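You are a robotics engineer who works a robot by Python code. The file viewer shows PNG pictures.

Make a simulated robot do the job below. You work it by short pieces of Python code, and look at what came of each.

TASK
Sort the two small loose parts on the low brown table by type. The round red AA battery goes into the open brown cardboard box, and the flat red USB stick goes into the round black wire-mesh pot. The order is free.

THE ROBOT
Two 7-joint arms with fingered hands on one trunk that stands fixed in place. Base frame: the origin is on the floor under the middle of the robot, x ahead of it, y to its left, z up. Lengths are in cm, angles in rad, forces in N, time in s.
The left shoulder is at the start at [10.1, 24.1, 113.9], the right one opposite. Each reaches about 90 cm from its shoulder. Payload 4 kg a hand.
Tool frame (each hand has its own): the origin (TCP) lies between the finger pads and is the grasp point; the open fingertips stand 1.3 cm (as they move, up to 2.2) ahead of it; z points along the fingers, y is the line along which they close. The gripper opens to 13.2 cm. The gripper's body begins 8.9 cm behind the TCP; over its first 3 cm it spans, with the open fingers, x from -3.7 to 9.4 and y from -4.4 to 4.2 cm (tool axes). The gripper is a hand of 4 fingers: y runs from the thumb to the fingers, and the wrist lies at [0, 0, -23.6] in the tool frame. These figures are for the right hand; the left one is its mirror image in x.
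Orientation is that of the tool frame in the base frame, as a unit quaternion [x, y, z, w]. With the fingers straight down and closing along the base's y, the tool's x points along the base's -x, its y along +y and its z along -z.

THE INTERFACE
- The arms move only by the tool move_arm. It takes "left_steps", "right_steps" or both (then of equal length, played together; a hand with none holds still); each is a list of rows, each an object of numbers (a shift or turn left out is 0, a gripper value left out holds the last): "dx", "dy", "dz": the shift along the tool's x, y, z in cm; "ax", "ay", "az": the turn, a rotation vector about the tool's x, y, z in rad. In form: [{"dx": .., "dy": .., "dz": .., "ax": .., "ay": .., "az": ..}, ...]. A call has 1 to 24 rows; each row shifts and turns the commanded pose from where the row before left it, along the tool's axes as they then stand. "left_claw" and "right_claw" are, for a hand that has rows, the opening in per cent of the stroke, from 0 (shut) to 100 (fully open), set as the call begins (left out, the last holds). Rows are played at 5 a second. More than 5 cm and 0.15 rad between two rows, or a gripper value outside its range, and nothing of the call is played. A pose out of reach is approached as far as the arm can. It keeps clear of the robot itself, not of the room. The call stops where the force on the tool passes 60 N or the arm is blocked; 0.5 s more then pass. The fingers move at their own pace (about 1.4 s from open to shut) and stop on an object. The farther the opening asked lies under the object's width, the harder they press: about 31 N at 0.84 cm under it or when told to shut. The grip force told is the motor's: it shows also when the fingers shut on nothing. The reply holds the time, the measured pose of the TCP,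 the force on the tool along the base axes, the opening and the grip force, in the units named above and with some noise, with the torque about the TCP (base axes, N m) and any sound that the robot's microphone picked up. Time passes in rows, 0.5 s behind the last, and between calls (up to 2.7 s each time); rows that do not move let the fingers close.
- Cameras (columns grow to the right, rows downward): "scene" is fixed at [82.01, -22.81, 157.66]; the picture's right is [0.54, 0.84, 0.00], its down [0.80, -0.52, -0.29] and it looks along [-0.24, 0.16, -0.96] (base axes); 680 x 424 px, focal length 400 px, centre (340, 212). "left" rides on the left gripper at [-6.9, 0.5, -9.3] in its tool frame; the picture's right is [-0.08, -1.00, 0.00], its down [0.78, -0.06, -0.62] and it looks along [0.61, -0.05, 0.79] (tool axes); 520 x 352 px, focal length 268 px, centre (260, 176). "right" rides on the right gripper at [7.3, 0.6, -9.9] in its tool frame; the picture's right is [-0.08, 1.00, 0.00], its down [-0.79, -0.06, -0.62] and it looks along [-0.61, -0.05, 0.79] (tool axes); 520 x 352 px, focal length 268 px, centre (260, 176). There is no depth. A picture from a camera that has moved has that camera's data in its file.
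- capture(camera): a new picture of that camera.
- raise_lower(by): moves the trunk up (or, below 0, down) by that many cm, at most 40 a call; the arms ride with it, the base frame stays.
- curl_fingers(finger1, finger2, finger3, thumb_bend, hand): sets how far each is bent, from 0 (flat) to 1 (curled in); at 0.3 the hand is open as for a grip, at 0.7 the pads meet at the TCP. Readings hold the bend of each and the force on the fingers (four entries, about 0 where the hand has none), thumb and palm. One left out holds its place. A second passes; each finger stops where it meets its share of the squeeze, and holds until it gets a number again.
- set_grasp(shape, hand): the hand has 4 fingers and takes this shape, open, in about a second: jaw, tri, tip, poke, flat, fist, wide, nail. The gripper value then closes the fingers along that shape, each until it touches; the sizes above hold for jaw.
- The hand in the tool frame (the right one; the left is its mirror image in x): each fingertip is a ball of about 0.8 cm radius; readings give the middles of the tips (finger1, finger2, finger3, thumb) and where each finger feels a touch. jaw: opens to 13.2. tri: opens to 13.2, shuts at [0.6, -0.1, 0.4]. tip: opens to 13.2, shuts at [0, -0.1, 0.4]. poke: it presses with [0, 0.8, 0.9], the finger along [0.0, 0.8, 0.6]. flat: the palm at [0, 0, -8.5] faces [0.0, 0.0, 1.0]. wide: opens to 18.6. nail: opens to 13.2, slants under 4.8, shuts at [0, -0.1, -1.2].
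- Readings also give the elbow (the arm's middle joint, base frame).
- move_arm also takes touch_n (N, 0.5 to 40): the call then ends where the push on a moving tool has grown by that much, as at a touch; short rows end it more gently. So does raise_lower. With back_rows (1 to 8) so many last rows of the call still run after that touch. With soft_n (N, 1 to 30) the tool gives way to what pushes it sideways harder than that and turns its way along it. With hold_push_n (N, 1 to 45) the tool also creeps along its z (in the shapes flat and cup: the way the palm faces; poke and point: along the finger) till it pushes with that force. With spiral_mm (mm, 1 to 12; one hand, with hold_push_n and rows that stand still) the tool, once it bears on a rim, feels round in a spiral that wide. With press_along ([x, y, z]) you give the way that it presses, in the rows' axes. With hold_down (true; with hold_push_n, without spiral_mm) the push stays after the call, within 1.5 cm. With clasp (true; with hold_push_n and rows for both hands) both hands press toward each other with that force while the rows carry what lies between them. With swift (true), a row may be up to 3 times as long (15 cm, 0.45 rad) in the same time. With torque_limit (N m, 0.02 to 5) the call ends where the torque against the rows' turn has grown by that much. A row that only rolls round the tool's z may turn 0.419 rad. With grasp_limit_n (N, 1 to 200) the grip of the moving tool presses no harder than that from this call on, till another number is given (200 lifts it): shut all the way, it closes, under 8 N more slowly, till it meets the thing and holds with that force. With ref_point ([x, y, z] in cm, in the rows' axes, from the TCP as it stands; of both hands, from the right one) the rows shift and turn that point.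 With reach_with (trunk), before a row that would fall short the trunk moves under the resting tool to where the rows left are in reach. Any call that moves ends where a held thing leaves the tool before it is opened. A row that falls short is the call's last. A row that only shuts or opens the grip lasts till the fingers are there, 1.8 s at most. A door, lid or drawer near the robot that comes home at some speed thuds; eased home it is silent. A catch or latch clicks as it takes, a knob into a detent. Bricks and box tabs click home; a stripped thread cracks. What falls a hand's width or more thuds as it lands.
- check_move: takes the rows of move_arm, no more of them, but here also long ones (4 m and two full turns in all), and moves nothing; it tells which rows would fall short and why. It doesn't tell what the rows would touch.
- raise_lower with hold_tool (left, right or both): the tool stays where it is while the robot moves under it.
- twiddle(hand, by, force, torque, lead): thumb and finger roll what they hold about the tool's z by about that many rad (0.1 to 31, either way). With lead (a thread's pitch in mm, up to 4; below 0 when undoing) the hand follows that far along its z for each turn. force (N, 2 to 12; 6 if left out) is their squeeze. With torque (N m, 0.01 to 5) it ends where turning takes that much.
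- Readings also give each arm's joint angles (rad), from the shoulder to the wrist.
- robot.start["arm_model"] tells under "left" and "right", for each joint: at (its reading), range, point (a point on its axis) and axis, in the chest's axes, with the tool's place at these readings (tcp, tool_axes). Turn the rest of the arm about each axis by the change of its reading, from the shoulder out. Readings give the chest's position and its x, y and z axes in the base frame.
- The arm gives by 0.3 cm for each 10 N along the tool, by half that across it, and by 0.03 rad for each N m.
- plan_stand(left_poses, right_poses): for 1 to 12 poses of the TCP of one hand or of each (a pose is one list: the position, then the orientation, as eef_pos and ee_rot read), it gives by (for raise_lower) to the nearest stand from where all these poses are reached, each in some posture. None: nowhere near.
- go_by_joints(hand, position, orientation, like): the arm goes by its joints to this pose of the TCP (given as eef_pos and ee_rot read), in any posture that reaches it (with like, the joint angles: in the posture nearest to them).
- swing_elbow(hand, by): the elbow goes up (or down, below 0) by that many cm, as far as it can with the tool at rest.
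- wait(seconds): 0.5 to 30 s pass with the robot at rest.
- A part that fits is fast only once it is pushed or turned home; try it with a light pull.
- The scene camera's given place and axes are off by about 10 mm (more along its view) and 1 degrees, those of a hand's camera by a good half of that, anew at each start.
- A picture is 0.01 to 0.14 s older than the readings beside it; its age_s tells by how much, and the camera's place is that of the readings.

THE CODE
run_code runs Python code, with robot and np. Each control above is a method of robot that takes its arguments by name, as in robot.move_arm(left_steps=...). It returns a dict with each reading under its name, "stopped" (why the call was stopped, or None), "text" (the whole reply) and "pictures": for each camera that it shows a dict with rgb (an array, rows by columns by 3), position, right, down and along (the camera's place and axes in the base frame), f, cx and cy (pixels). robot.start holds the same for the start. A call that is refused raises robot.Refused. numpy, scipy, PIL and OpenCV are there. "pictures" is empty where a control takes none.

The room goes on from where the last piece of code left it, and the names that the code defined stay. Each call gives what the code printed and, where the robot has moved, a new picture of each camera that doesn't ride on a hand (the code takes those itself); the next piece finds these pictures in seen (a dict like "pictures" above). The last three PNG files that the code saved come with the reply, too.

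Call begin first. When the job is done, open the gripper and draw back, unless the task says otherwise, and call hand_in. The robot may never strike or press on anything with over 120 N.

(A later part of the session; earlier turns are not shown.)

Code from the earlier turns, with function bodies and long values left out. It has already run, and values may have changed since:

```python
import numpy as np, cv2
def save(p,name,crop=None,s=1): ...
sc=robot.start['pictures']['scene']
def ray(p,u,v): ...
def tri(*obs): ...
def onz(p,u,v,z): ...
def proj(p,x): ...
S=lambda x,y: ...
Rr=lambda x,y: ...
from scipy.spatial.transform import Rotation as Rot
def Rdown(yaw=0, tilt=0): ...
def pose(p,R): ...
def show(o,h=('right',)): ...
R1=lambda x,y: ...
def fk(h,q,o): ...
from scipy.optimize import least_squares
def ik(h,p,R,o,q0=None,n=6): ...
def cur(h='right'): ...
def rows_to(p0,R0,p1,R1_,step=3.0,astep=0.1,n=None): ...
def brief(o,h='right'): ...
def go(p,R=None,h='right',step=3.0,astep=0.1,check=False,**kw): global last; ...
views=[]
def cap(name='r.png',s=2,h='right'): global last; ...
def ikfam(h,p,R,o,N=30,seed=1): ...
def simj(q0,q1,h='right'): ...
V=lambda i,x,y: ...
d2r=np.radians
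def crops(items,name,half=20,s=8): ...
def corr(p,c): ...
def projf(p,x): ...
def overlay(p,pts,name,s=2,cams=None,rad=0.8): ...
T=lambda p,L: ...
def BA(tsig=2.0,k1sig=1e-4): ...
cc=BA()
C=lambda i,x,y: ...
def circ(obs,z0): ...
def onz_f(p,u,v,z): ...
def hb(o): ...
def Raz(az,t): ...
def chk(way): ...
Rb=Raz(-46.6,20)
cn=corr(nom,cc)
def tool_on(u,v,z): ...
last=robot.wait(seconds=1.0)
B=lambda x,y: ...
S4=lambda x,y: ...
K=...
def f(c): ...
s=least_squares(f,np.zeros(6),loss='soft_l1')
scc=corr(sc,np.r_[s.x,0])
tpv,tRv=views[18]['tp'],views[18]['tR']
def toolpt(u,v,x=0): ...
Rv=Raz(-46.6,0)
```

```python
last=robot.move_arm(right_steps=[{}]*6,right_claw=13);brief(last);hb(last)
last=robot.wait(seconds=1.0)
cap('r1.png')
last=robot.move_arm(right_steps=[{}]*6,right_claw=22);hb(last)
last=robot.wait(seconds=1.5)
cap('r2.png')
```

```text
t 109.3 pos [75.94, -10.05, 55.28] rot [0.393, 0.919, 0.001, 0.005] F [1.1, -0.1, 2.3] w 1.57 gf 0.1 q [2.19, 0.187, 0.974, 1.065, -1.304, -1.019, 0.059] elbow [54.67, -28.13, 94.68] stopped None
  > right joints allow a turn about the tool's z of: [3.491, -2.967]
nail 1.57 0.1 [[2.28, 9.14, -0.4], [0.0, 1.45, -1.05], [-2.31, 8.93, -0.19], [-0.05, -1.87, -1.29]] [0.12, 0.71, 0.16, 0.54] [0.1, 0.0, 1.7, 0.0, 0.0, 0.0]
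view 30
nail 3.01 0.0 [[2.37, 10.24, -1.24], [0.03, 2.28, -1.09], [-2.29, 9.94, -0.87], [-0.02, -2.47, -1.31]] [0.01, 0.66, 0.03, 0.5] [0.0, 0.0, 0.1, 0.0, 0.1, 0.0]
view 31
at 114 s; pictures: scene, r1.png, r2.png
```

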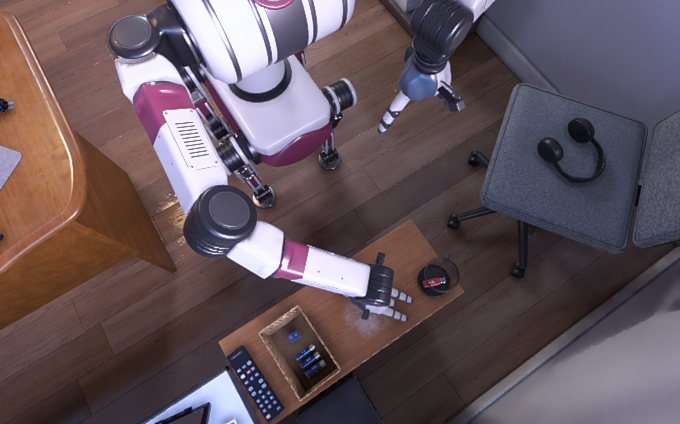

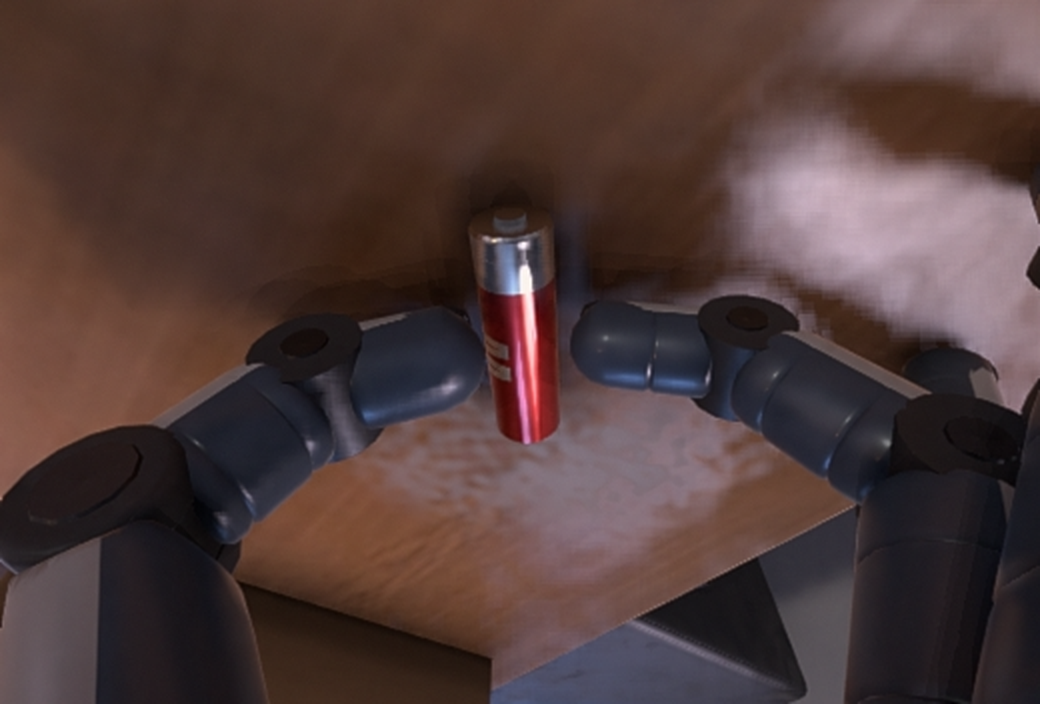

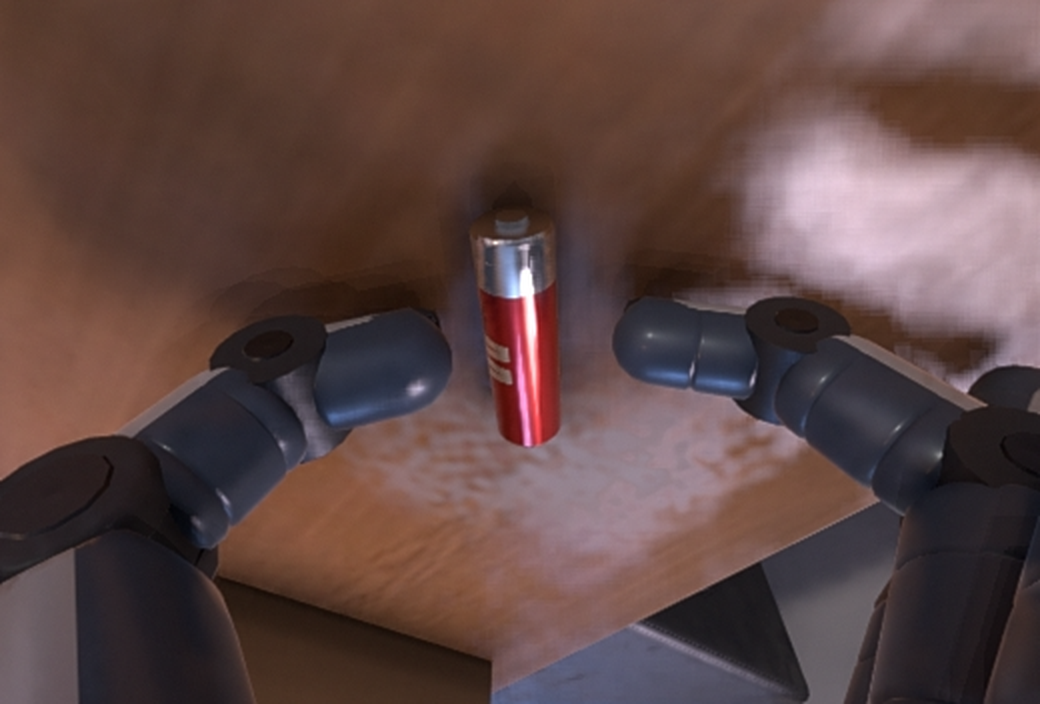

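```python
p0,R0=cur()
at,bt=tool_on(512,232,55.6),tool_on(530,420,55.6);print(at.round(2),bt.round(2),p0+R0.apply(at),p0+R0.apply(bt))
go([76,-10,64],Rv,step=1.0)
last=robot.set_grasp(shape='tip',hand='right')
last=robot.move_arm(right_steps=[{}]*10,right_claw=10);hb(last)
last=robot.curl_fingers(hand='right',finger1=0.5,finger3=0.5);hb(last)
for i in range(3):
    last=robot.wait(seconds=1.0);hb(last)
cap('r1.png')
last=robot.curl_fingers(hand='right',finger2=0.62,thumb_bend=0.61);hb(last)
last=robot.wait(seconds=1.0);hb(last)
cap('r2.png')
```

```text
[ 2.07 -0.22 -0.38] [-2.61 -0.21 -0.35] [74.49446693 -8.83435848 55.6       ] [ 77.72709254 -12.20886387  55.6       ]
t 116.1 pos [75.8, -9.93, 64.19] rot [0.395, 0.919, 0.0, 0.0] F [-0.7, -0.2, 0.5] w 3.01 gf 0.2 q [2.353, 0.239, 1.007, 1.196, -1.244, -1.126, 0.089] elbow [54.64, -29.66, 100.31] stopped None
  > right joints allow a turn about the tool's z of: [3.491, -3.142]
tip 1.18 0.0 [[2.37, 10.24, -1.24], [-0.04, 1.38, 0.47], [-2.31, 10.24, -1.16], [0.01, -1.61, 0.34]] [0.01, 0.66, 0.02, 0.66] [0.0, 0.0, 0.0, 0.0, 0.1, 0.0]
fingers 9.38 0.0 [[2.34, 8.94, -0.31], [-0.04, 1.38, 0.47], [-2.26, 9.0, -0.24], [0.01, -1.61, 0.34]] [0.14, 0.66, 0.14, 0.66] [0.0, 0.1, 0.0, 0.0, 0.0, 0.0]
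fingers 7.97 0.1 [[2.29, 7.58, 0.46], [-0.04, 1.38, 0.47], [-2.29, 7.62, 0.41], [0.01, -1.61, 0.34]] [0.28, 0.66, 0.28, 0.66] [0.0, 0.1, 0.1, 0.1, 0.0, 0.0]
fingers 7.03 0.2 [[2.28, 6.58, 0.77], [-0.04, 1.38, 0.47], [-2.29, 6.42, 0.83], [0.01, -1.61, 0.34]] [0.34, 0.66, 0.36, 0.66] [0.0, 0.0, 0.0, 0.0, 0.0, 0.0]
fingers 6.59 0.0 [[2.4, 6.26, 0.75], [-0.04, 1.38, 0.47], [-2.29, 5.59, 0.88], [0.01, -1.61, 0.34]] [0.37, 0.66, 0.41, 0.66] [0.0, 0.1, 0.0, 0.0, 0.0, 0.1]
view 32
fingers 6.72 0.1 [[2.32, 5.4, 0.83], [0.02, 2.0, 0.46], [-2.27, 4.93, 0.83], [-0.05, -2.47, 0.44]] [0.42, 0.63, 0.44, 0.61] [0.1, 0.0, 0.1, 0.0, 0.0, 0.0]
fingers 6.43 0.1 [[2.28, 5.1, 0.78], [0.0, 2.11, 0.58], [-2.33, 4.94, 0.75], [-0.05, -2.47, 0.44]] [0.44, 0.62, 0.45, 0.61] [0.0, 0.1, 0.0, 0.1, 0.1, 0.0]
view 33
at 128 s; pictures: scene, r1.png, r2.png
```

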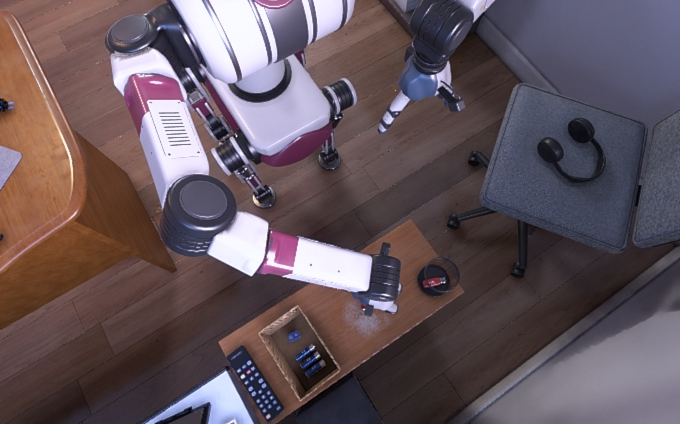

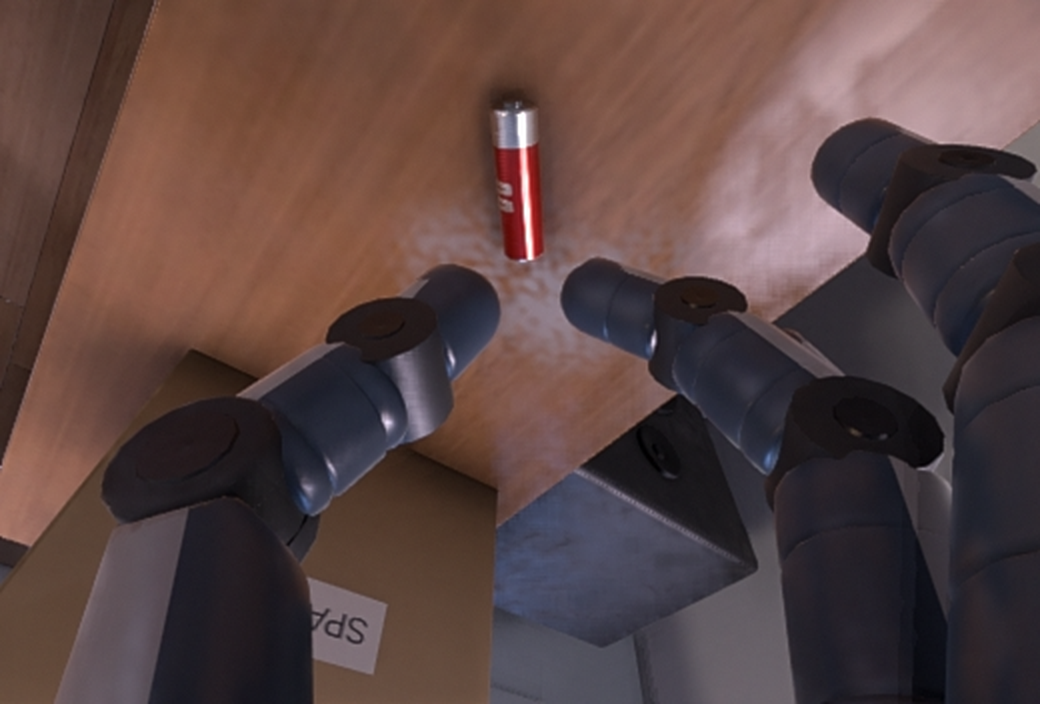

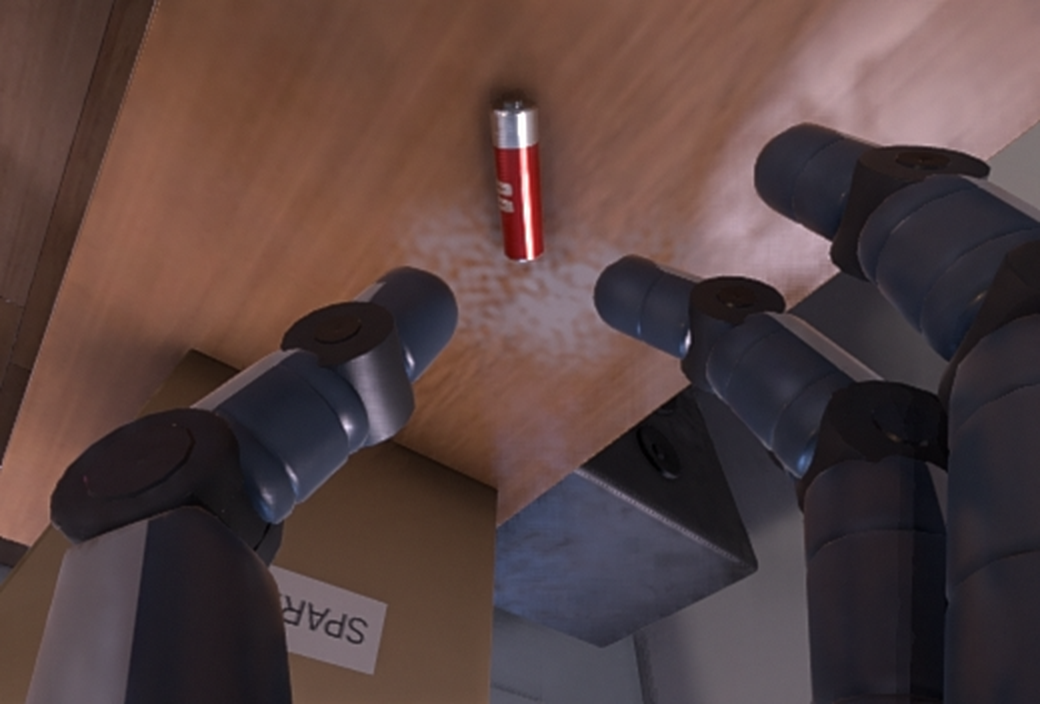

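```python
Rx=Raz(-87,0)
chk([([76,-14,76],Rx),([76.3,-31,76],Raz(-87,-10))])
go([76,-14,76],Rx,step=2.0)
go([76.3,-31,76],Raz(-87,-10),step=2.0)
cap('r1.png');hb(last)
```

```text
8 every row is in reach
right fingertips at the last pose, as now bent (base frame): [[81.4, -28.3, 75.5], [78.5, -30.8, 75.3], [81.4, -32.9, 74.7], [73.9, -31.0, 75.5]]
t 130.0 pos [76.12, -14.12, 75.88] rot [0.692, 0.722, -0.001, -0.001] F [0.1, -0.1, 0.2] w 6.37 gf 0.1 q [2.606, 0.34, 0.972, 1.29, -1.086, -1.25, 0.719] elbow [52.56, -33.11, 108.3] stopped None
  > right joints allow a turn about the tool's z of: [2.967, -3.665]
t 132.2 pos [76.38, -30.85, 75.94] rot [0.685, 0.724, 0.059, -0.063] F [-0.3, -0.1, 0.6] w 6.37 gf 0.1 q [2.574, 0.728, 1.012, 1.257, -1.056, -1.286, 0.319] elbow [47.33, -45.02, 105.46] stopped None
  > right joints allow a turn about the tool's z of: [3.665, -3.316]
view 34
fingers 6.37 0.1 [[2.25, 5.01, 0.85], [0.0, 2.11, 0.58], [-2.33, 4.94, 0.75], [-0.05, -2.47, 0.44]] [0.44, 0.62, 0.45, 0.61] [0.1, 0.0, 0.0, 0.0, 0.1, 0.0]
at 132 s; pictures: scene, r1.png
```

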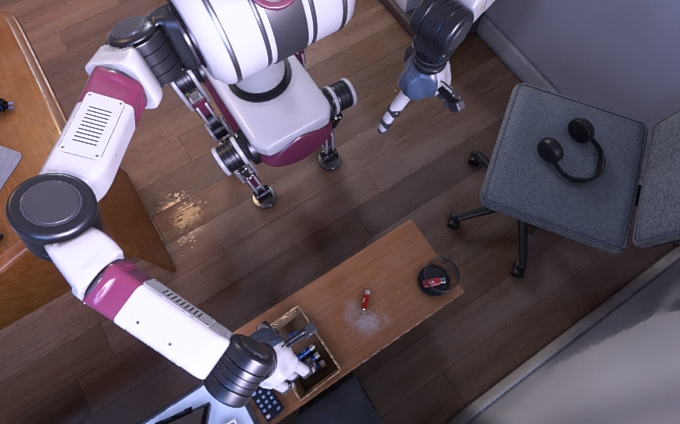

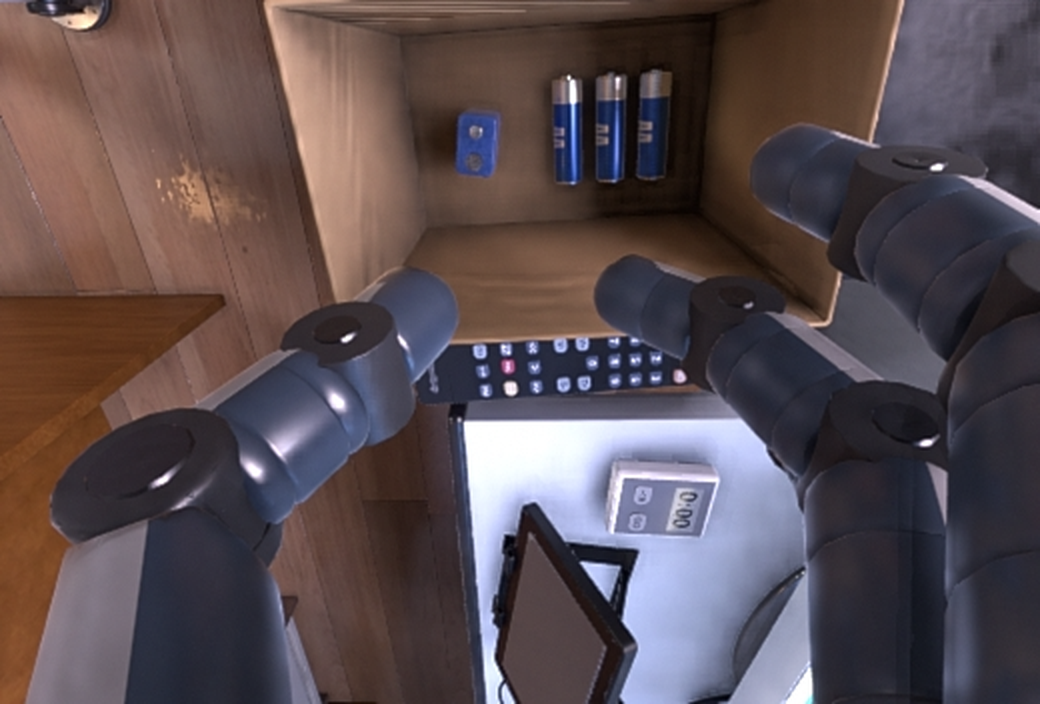

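```python
save(views[34],'r1.png',(200,10,360,120),7)
print('9V terminals',tri(C(34,477,132),(scc,*B(408,320))),tri(C(34,475,162),(scc,*B(367,336))))
print('9V top',[onz(*C(34,*a),59.7)[:2] for a in [(461,114),(500,116),(494,177),(455,173)]])
print('AA1 near side',[onz(*C(34,*a),55.9)[:2] for a in [(553,80),(556,182),(582,80),(582,182)]])
print('floor',[onz(*C(34,*a),55.15)[:2] for a in [(401,37),(715,15),(697,212),(428,228)]])
print('rim',[onz(*C(34,*a),69.75)[:2] for a in [(272,5),(335,300),(828,325),(895,40),(520,341)]])
print(last['chest position'])
```

```text
9V terminals (array([ 73.91, -28.93,  58.65]), [0.01, 0.01]) (array([ 73.82, -30.06,  60.1 ]), [0.07, 0.07])
9V top [array([ 73.34, -28.06]), array([ 75.09, -28.17]), array([ 74.71, -30.81]), array([ 72.88, -30.6 ])]
AA1 near side [array([ 77.6 , -26.85]), array([ 77.82, -31.79]), array([ 79.05, -26.87]), array([ 79.23, -31.81])]
floor [array([ 70.07, -24.82]), array([ 85.46, -24.18]), array([ 85.87, -33.7 ]), array([ 70.48, -34.39])]
rim [array([ 69.83, -24.73]), array([ 69.99, -32.87]), array([ 86.19, -33.96]), array([ 85.89, -25.8 ]), array([ 76.01, -34.43])]
[19.19, 0.14, 99.25]
at 132 s; pictures: r1.png
```

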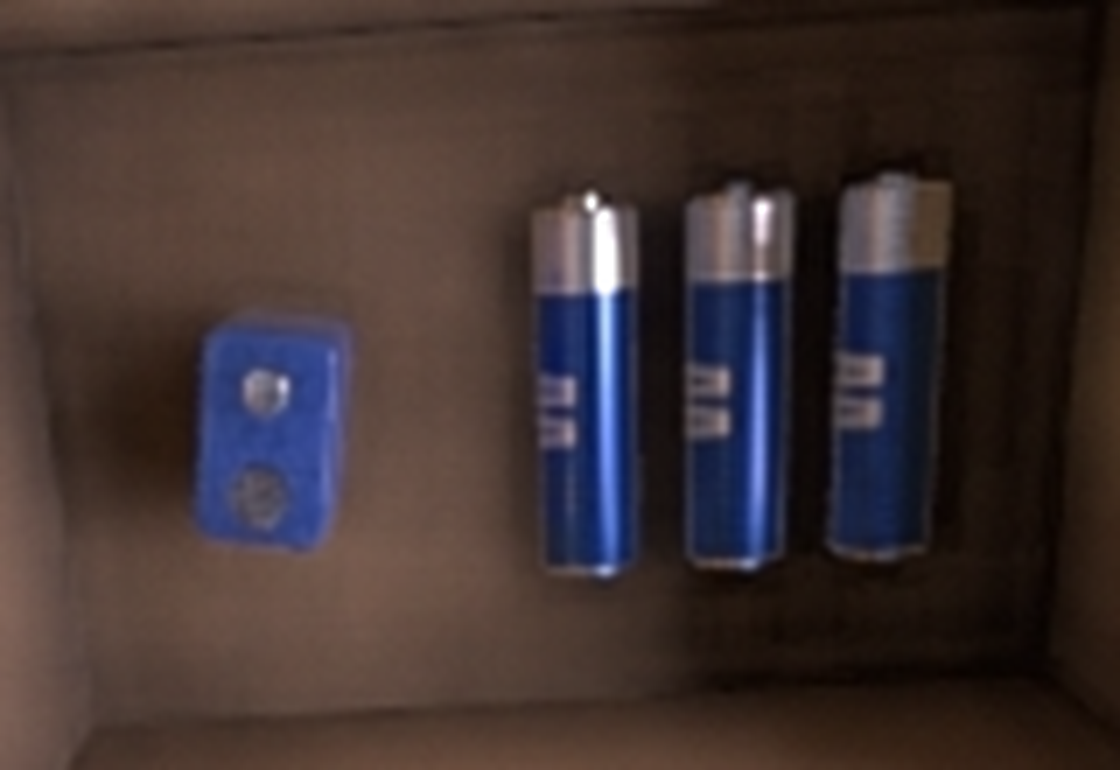

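```python
go([76,-13,76],Raz(-70,0),step=2.5)
last=robot.set_grasp(shape='tip',hand='right')
last=robot.move_arm(right_steps=[{}]*10,right_claw=23);hb(last)
Rv=Raz(-46.2,0)
tb=np.array([76.11,-10.52,0])+Rv.apply([0,0.1,0])
go([tb[0],tb[1],68],Rv,step=2)
go([tb[0],tb[1],59.5],Rv,step=1.5);hb(last)
cap('r1.png')
```

```text
t 134.6 pos [75.97, -13.03, 76.14] rot [0.572, 0.82, -0.001, 0.001] F [-0.3, -0.1, -0.1] w 6.37 gf 0.0 q [2.566, 0.337, 1.035, 1.285, -1.138, -1.279, 0.445] elbow [52.65, -32.99, 107.3] stopped None
  > right joints allow a turn about the tool's z of: [3.316, -3.491]
tip 3.14 0.0 [[2.24, 9.78, -0.77], [-0.06, 2.32, 0.44], [-2.32, 10.38, -1.24], [-0.04, -2.52, 0.29]] [0.05, 0.61, 0.01, 0.6] [0.1, 0.0, 0.1, 0.1, 0.0, 0.0]
t 141.4 pos [76.24, -10.42, 68.04] rot [0.39, 0.921, -0.001, 0.0] F [-0.4, 0.5, -0.2] w 3.14 gf 0.0 q [2.41, 0.267, 1.042, 1.218, -1.223, -1.192, 0.07] elbow [54.19, -30.46, 102.58] stopped None
  > right joints allow a turn about the tool's z of: [3.491, -2.967]
t 143.1 pos [76.17, -10.41, 59.39] rot [0.395, 0.919, 0.003, -0.002] F [0.3, -0.3, -0.6] w 3.14 gf 0.0 q [2.257, 0.223, 0.998, 1.117, -1.271, -1.072, 0.052] elbow [54.68, -29.29, 97.17] stopped None
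  > right joints allow a turn about the tool's z of: [3.491, -2.967]
tip 3.14 0.0 [[2.24, 9.78, -0.77], [-0.06, 2.32, 0.44], [-2.32, 10.38, -1.24], [-0.04, -2.52, 0.29]] [0.05, 0.61, 0.01, 0.6] [0.0, 0.1, 0.0, 0.0, 0.0, 0.1]
view 35
at 143 s; pictures: scene, r1.png
```

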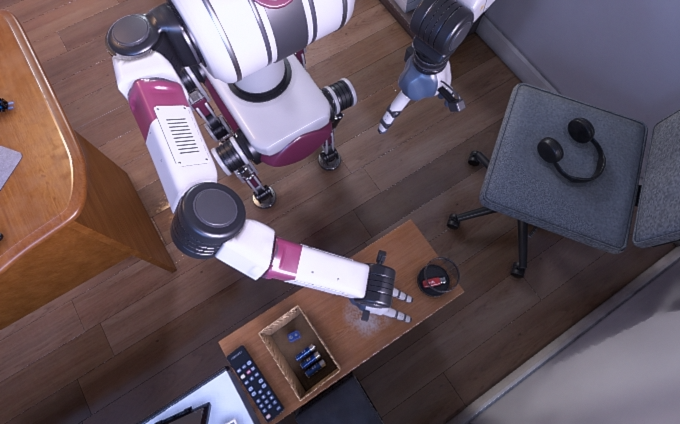

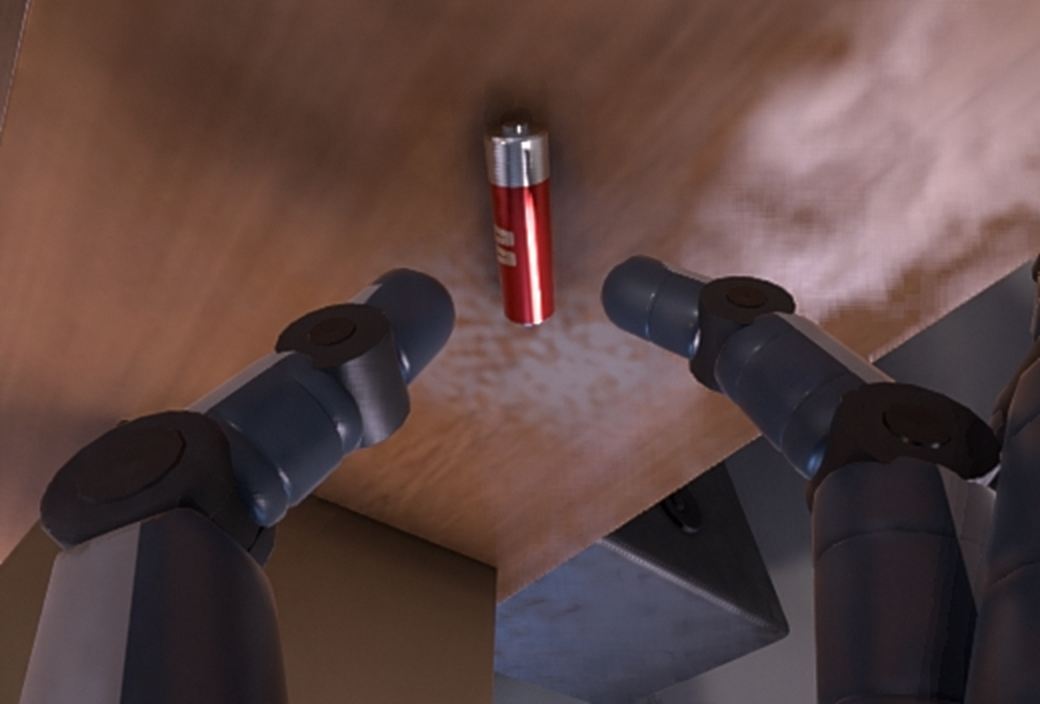

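```python
p0,R0=cur()
at,bt=tool_on(516,135,55.6),tool_on(530,312,55.6);print(at.round(2),bt.round(2))
m=(at+bt)/2;dl=R0.apply(m-np.array([0,-0.05,0]));print(dl)
go([p0[0]+dl[0],p0[1]+dl[1],56.6],Rv,step=0.6,touch_n=2.5)
last=robot.move_arm(right_steps=[{}]*7,hold_push_n=2.0);brief(last);hb(last)
cap('r1.png')
last=robot.move_arm(right_steps=[{}]*10,right_claw=0,grasp_limit_n=6,hold_push_n=2.0);brief(last);hb(last)
last=robot.move_arm(right_steps=[{'dz':-0.4}]*3);brief(last);hb(last)
cap('r2.png')
```

```text
[ 2.51 -0.13  3.8 ] [-2.4  -0.12  3.78]
[-0.09489029  0.01559577 -3.78980342]
t 144.7 pos [76.24, -10.33, 56.54] rot [0.393, 0.919, 0.001, 0.0] F [0.3, -0.3, -0.3] w 3.14 gf 0.1 q [2.21, 0.195, 0.976, 1.068, -1.278, -1.038, 0.037] elbow [54.64, -28.3, 95.55] stopped None
  > right joints allow a turn about the tool's z of: [3.491, -2.967]
t 146.6 pos [76.2, -10.47, 56.29] rot [0.394, 0.919, -0.001, 0.0] F [-0.6, 0.2, 2.6] w 2.72 gf 0.0 q [2.204, 0.194, 0.972, 1.063, -1.276, -1.038, 0.035] elbow [54.7, -28.33, 95.63] stopped None
  > right joints allow a turn about the tool's z of: [3.491, -2.967]
tip 2.72 0.0 [[2.26, 10.09, -1.13], [-0.05, 1.85, 0.42], [-2.25, 10.13, -1.1], [0.01, -2.25, 0.34]] [0.03, 0.64, 0.02, 0.61] [0.0, 0.1, 0.1, 0.0, 2.4, 0.1]
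view 36
t 148.9 pos [76.21, -10.42, 56.34] rot [0.394, 0.919, 0.0, 0.0] F [-1.0, 0.1, 3.8] w 0.94 gf 6.1 q [2.206, 0.194, 0.972, 1.065, -1.276, -1.035, 0.037] elbow [54.7, -28.33, 95.63] stopped None
  > right joints allow a turn about the tool's z of: [3.491, -2.967]
tip 0.94 6.1 [[2.34, 8.93, -0.16], [-0.03, 1.07, 0.46], [-2.31, 8.01, 0.31], [0.06, -1.5, 0.3]] [0.15, 0.68, 0.24, 0.66] [0.0, 5.9, 0.0, 0.0, 8.6, 0.1]
t 149.9 pos [76.14, -10.36, 57.55] rot [0.393, 0.919, 0.0, 0.0] F [0.2, -0.2, -0.1] w 0.93 gf 5.6 q [2.232, 0.202, 0.97, 1.093, -1.269, -1.044, 0.045] elbow [54.76, -28.55, 96.21] stopped None
  > right joints allow a turn about the tool's z of: [3.491, -2.967]
tip 0.93 5.6 [[2.34, 8.93, -0.16], [-0.03, 1.07, 0.46], [-2.29, 7.75, 0.37], [-0.02, -1.52, 0.43]] [0.15, 0.68, 0.27, 0.67] [0.0, 5.6, 0.0, 0.0, 5.7, 0.0]
view 37
at 150 s; pictures: scene, r1.png, r2.png
```

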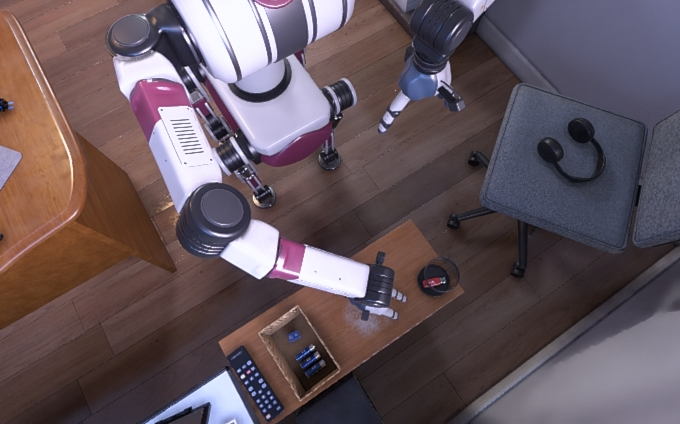

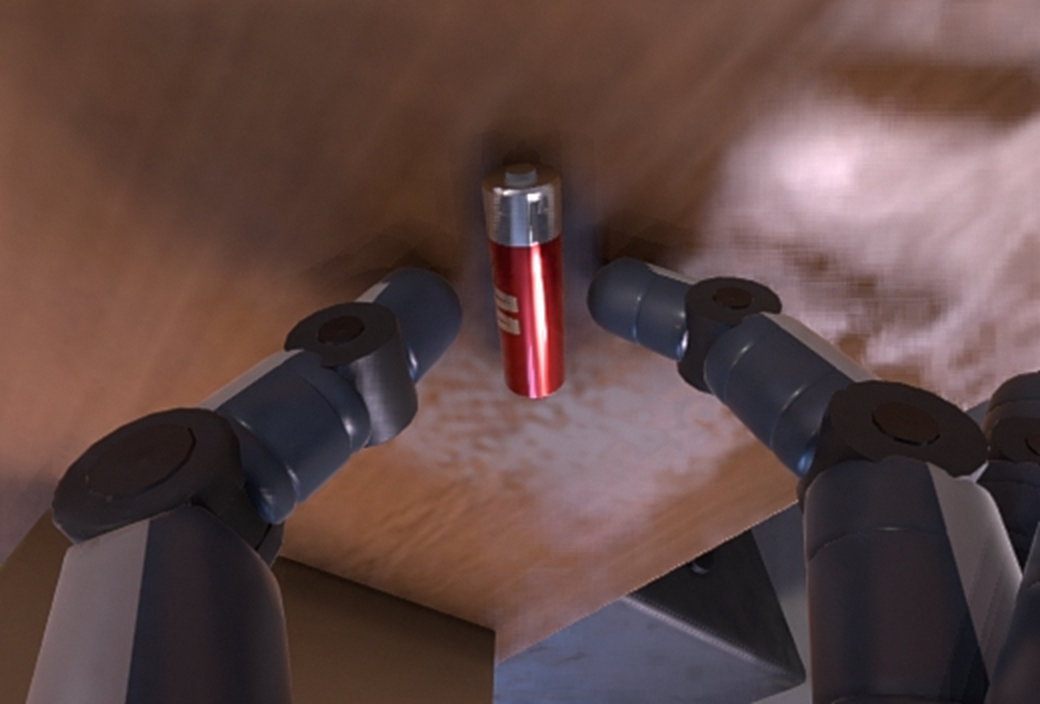

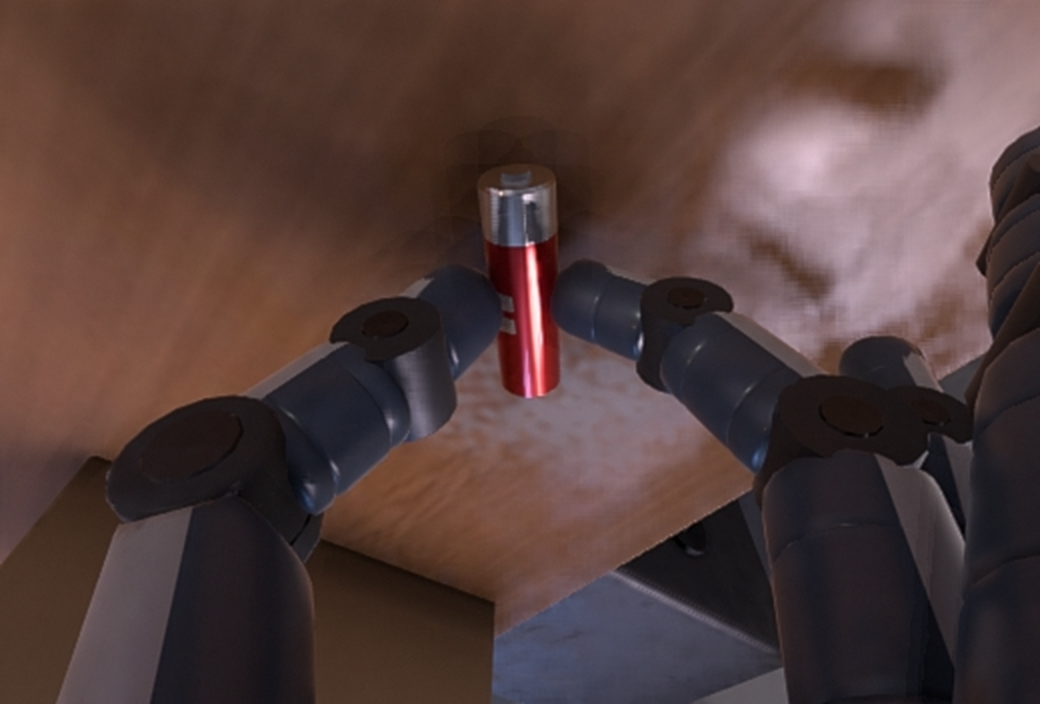

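```python
last=robot.curl_fingers(hand='right',finger1=0.47,finger3=0.47);hb(last);print(last['stopped'])
for i in range(4):
    last=robot.wait(seconds=1.5);hb(last)
cap('r2.png')
```

```text
fingers 8.72 5.7 [[2.4, 8.42, 0.14], [-0.03, 1.07, 0.46], [-2.29, 6.94, 0.71], [-0.02, -1.52, 0.43]] [0.19, 0.68, 0.33, 0.67] [0.0, 5.4, 0.0, 0.0, 5.7, 0.0]
None
fingers 8.83 5.1 [[2.28, 8.64, 0.02], [-0.03, 1.07, 0.46], [-2.29, 6.94, 0.71], [-0.02, -1.52, 0.43]] [0.19, 0.68, 0.33, 0.67] [0.1, 5.5, 0.0, 0.0, 5.7, 0.1]
fingers 8.83 5.4 [[2.28, 8.64, 0.02], [-0.03, 1.07, 0.46], [-2.29, 6.94, 0.71], [-0.02, -1.52, 0.43]] [0.19, 0.68, 0.33, 0.67] [0.0, 5.5, 0.1, 0.0, 5.7, 0.0]
fingers 8.83 6.0 [[2.28, 8.64, 0.02], [-0.03, 1.07, 0.46], [-2.29, 6.94, 0.71], [-0.02, -1.52, 0.43]] [0.19, 0.68, 0.33, 0.67] [0.0, 5.5, 0.0, 0.0, 5.7, 0.1]
fingers 8.83 5.7 [[2.28, 8.64, 0.02], [-0.03, 1.07, 0.46], [-2.29, 6.94, 0.71], [-0.02, -1.52, 0.43]] [0.19, 0.68, 0.33, 0.67] [0.0, 5.5, 0.0, 0.0, 5.7, 0.1]
view 38
at 157 s; pictures: scene, r2.png
```

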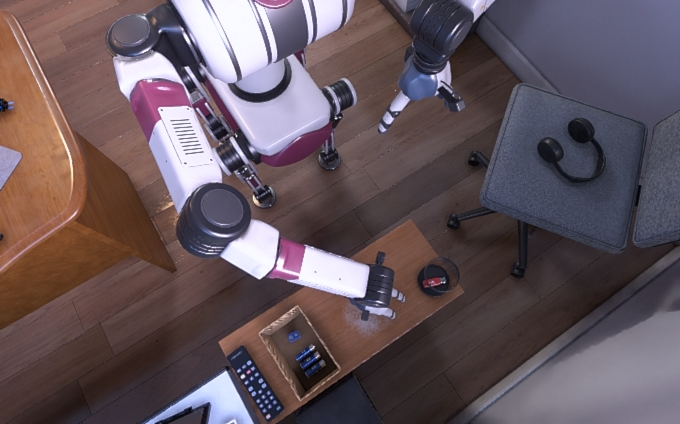

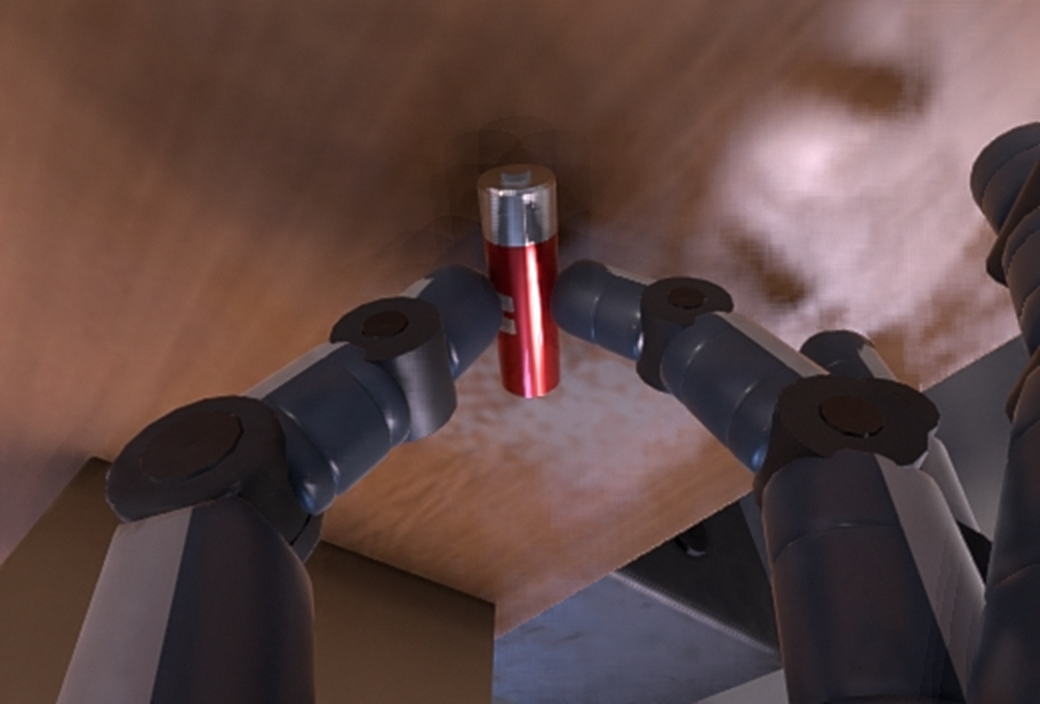

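```python
for i in range(3):
    last=robot.curl_fingers(hand='right',finger1=0.5,finger3=0.5);hb(last)
show(last)
```

```text
fingers 7.72 6.3 [[2.3, 7.38, 0.52], [-0.03, 1.07, 0.46], [-2.29, 5.99, 0.79], [-0.02, -1.52, 0.43]] [0.3, 0.68, 0.38, 0.67] [0.0, 5.5, 0.0, 0.0, 5.6, 0.0]
fingers 6.85 5.8 [[2.32, 6.46, 0.83], [-0.03, 1.07, 0.46], [-2.25, 5.76, 0.89], [-0.02, -1.52, 0.43]] [0.35, 0.68, 0.39, 0.67] [0.0, 5.5, 0.0, 0.1, 5.7, 0.0]
fingers 6.53 5.7 [[2.29, 6.27, 0.79], [-0.03, 1.07, 0.46], [-2.3, 5.64, 0.83], [-0.02, -1.52, 0.43]] [0.37, 0.68, 0.41, 0.67] [0.0, 5.5, 0.0, 0.1, 5.6, 0.1]
time_s: 159.7
right_eef_pos: [76.13, -10.37, 57.5]
right_ee_rot: [0.393, 0.919, 0.0, 0.0]
right_ft_force: [-0.1, 0.5, 0.4]
right_mean force: [-0.18, -0.25, 0.1]
right_moment: [0.04, -0.04, 0.02]
right_grip_width: 6.53
right_gripper_force: 5.7
right_shape: fingers
right_bend: [0.37, 0.68, 0.41, 0.67]
right_finger forces: [0.0, 5.5, 0.0, 0.1, 5.6, 0.1]
right_fingertips: [[2.29, 6.27, 0.79], [-0.03, 1.07, 0.46], [-2.3, 5.64, 0.83], [-0.02, -1.52, 0.43]]
right_touch: [-, [0.04, 0.62, 0.58], -, [0.06, -0.78, 0.54]]
right_joint angles: [2.232, 0.202, 0.97, 1.091, -1.269, -1.044, 0.045]
right_elbow: [54.76, -28.55, 96.21]
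trunk travel left (down, up): [-0.6, 34.6]
chest position: [19.07, 0.1, 99.44]
chest axes: [[0.7866, 0.0, -0.6174], [0.0, 1.0, 0.0], [0.6174, 0.0, 0.7866]]
at 160 s; pictures: scene
```

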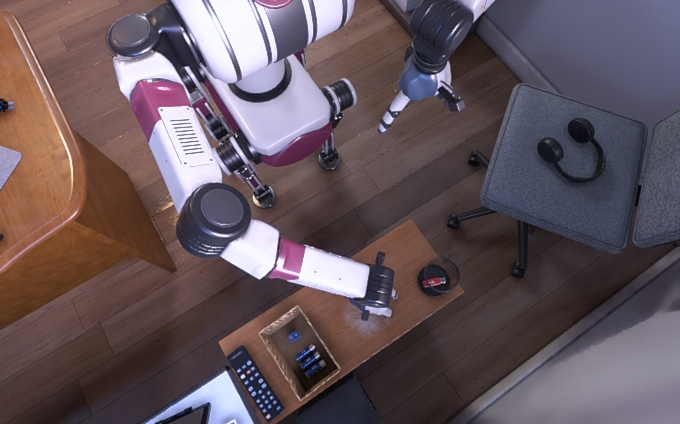

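```python
for i in range(3):
    last=robot.curl_fingers(hand='right',finger1=0.5,finger3=0.5)
hb(last)
Rx=Rot.from_euler('y',d2r(10))*Raz(-88,0)
bc=np.array([0,-0.08,0.6])
tx=np.array([76.25,-29.35,0])-Rx.apply(bc);print(tx)
chk([([76,-11,74.5],Rv),([76,-14,74.5],Rx),([tx[0],tx[1],74.5],Rx),([tx[0],tx[1],61.5],Rx)])
go([76,-11,74.5],Rv,step=1.5)
go([76,-14,74.5],Rx,step=1.5,astep=0.08)
go([tx[0],tx[1],74.5],Rx,step=1.5);hb(last)
cap('r1.png')
```

```text
fingers 5.54 5.4 [[2.29, 5.13, 0.8], [-0.03, 1.07, 0.46], [-2.33, 5.5, 0.94], [-0.02, -1.52, 0.43]] [0.44, 0.68, 0.41, 0.67] [0.1, 5.6, 0.0, 0.1, 5.7, 0.1]
[ 76.43292553 -29.34720804   0.57700126]
15 every row is in reach
right fingertips at the last pose, as now bent (base frame): [[81.2, -26.9, 60.0], [77.4, -29.3, 61.0], [81.8, -31.5, 59.8], [74.9, -29.4, 61.5]]
t 165.3 pos [75.88, -10.98, 74.55] rot [0.393, 0.919, 0.0, 0.0] F [-0.1, -0.5, 0.9] w 5.54 gf 5.5 q [2.539, 0.295, 1.044, 1.269, -1.147, -1.264, 0.066] elbow [53.1, -31.58, 106.65] stopped None
  > right joints allow a turn about the tool's z of: [3.491, -3.142]
t 167.8 pos [76.13, -13.87, 74.65] rot [0.692, 0.717, -0.059, -0.061] F [-0.3, 0.5, -0.8] w 5.54 gf 5.2 q [2.505, 0.244, 0.972, 1.033, -0.953, -1.417, 0.572] elbow [53.68, -30.1, 105.63] stopped None
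  > right joints allow a turn about the tool's z of: [2.967, -3.665]
t 171.1 pos [76.47, -29.45, 74.32] rot [0.691, 0.718, -0.063, -0.06] F [0.5, 1.0, -0.8] w 5.5 gf 5.1 q [2.525, 0.503, 0.923, 1.051, -1.023, -1.449, 0.342] elbow [51.24, -38.51, 105.41] stopped None
  > right joints allow a turn about the tool's z of: [3.491, -3.316]
fingers 5.5 5.1 [[2.29, 5.13, 0.8], [-0.03, 1.07, 0.46], [-2.33, 5.5, 0.94], [-0.02, -1.52, 0.43]] [0.44, 0.68, 0.41, 0.67] [0.0, 5.5, 0.1, 0.1, 5.6, 0.1]
view 39
at 171 s; pictures: scene, r1.png
```

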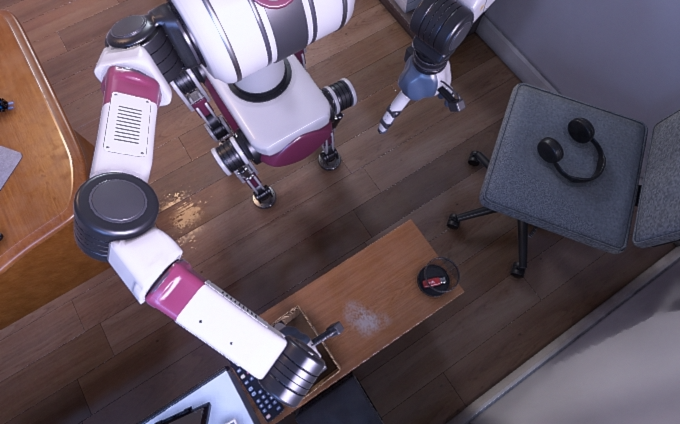

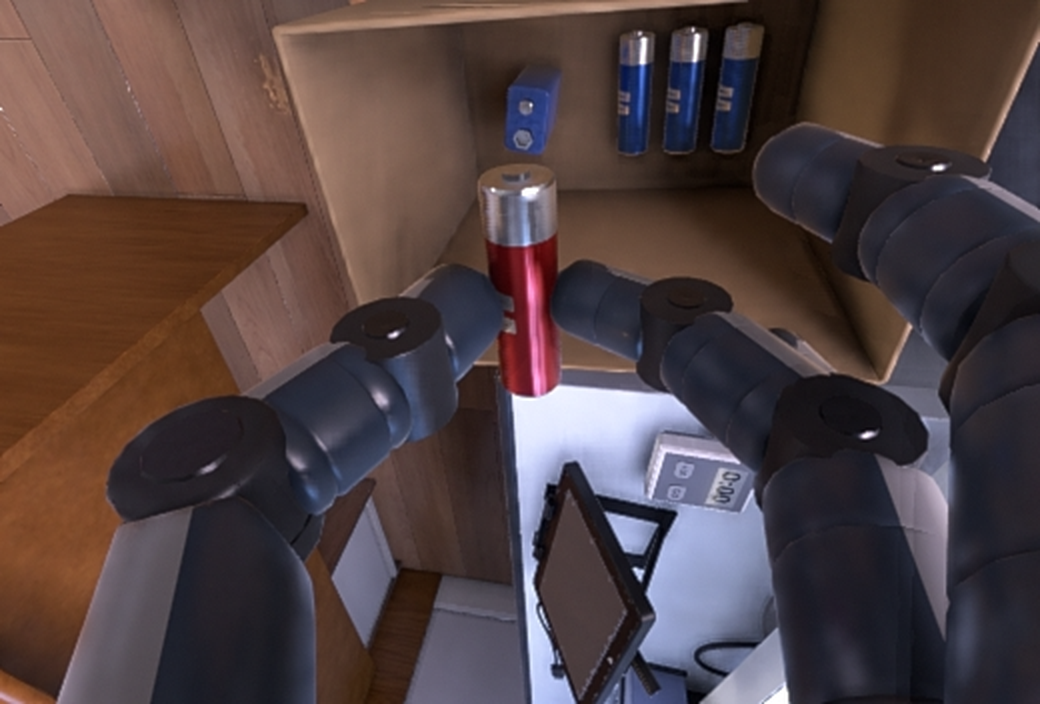

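```python
p=views[39];q=corr(p,cc)
p0,R0=cur()
def tool_z(u,v,z):
    o,d=ray(cn,u/2,v/2);return o+d*(z-o[2])/d[2]
ea,eb=tool_z(517,181,0.6),tool_z(531,375,0.6);print(ea,eb)
A,Bb=p0+R0.apply(ea),p0+R0.apply(eb);print(A,Bb)
pts=[np.r_[(A+(Bb-A)*t)[:2],55.9] for t in np.linspace(0.1,0.9,5)]
overlay(p,pts,'r1.png',cams=[(q,'lime')],rad=0.72)
print('9V',tri(C(39,527,106),C(34,477,132),(scc,*B(408,320))),tri(C(39,523,138),C(34,475,162),(scc,*B(367,336))))
print('9V base far',onz(*C(39,562,69),55.15),'AA1',onz(*C(39,620,38),55.9),onz(*C(39,618,150),55.9))
print('rim',[onz(*C(39,*a),69.75)[:2] for a in [(278,32),(350,290),(880,381),(1030,55),(600,371),(500,12)]])
go([tx[0],tx[1],68.5],Rx,step=0.7,touch_n=2.5);hb(last)
cap('r2.png')
```

```text
[ 2.60277931 -0.0912598   0.6       ] [-2.07161658 -0.13046263  0.6       ]
[ 76.17638999 -26.85710279  73.7425351 ] [ 76.31725837 -31.52952703  73.75356108]
9V (array([ 74.07, -28.8 ,  60.3 ]), [0.05, 0.04, 0.04]) (array([ 73.87, -30.04,  60.41]), [0.06, 0.05, 0.09])
9V base far [ 74.96 -28.45  55.15] AA1 [ 77.59 -27.09  55.9 ] [ 77.86 -31.93  55.9 ]
rim [array([ 69.74, -24.88]), array([ 69.8 , -32.08]), array([ 86.14, -34.1 ]), array([ 85.92, -25.5 ]), array([ 77.91, -34.61]), array([ 75.19, -24.57])]
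t 173.9 pos [76.41, -29.4, 68.58] rot [0.692, 0.716, -0.06, -0.065] F [0.6, 0.2, 0.3] w 5.5 gf 5.3 q [2.423, 0.497, 0.927, 1.028, -1.045, -1.363, 0.339] elbow [51.84, -38.1, 102.17] stopped None
  > right joints allow a turn about the tool's z of: [2.793, -3.316]
fingers 5.5 5.3 [[2.29, 5.13, 0.8], [-0.03, 1.07, 0.46], [-2.33, 5.5, 0.94], [-0.02, -1.52, 0.43]] [0.44, 0.68, 0.41, 0.67] [0.0, 5.3, 0.0, 0.1, 5.5, 0.0]
view 40
at 174 s; pictures: scene, r1.png, r2.png
```

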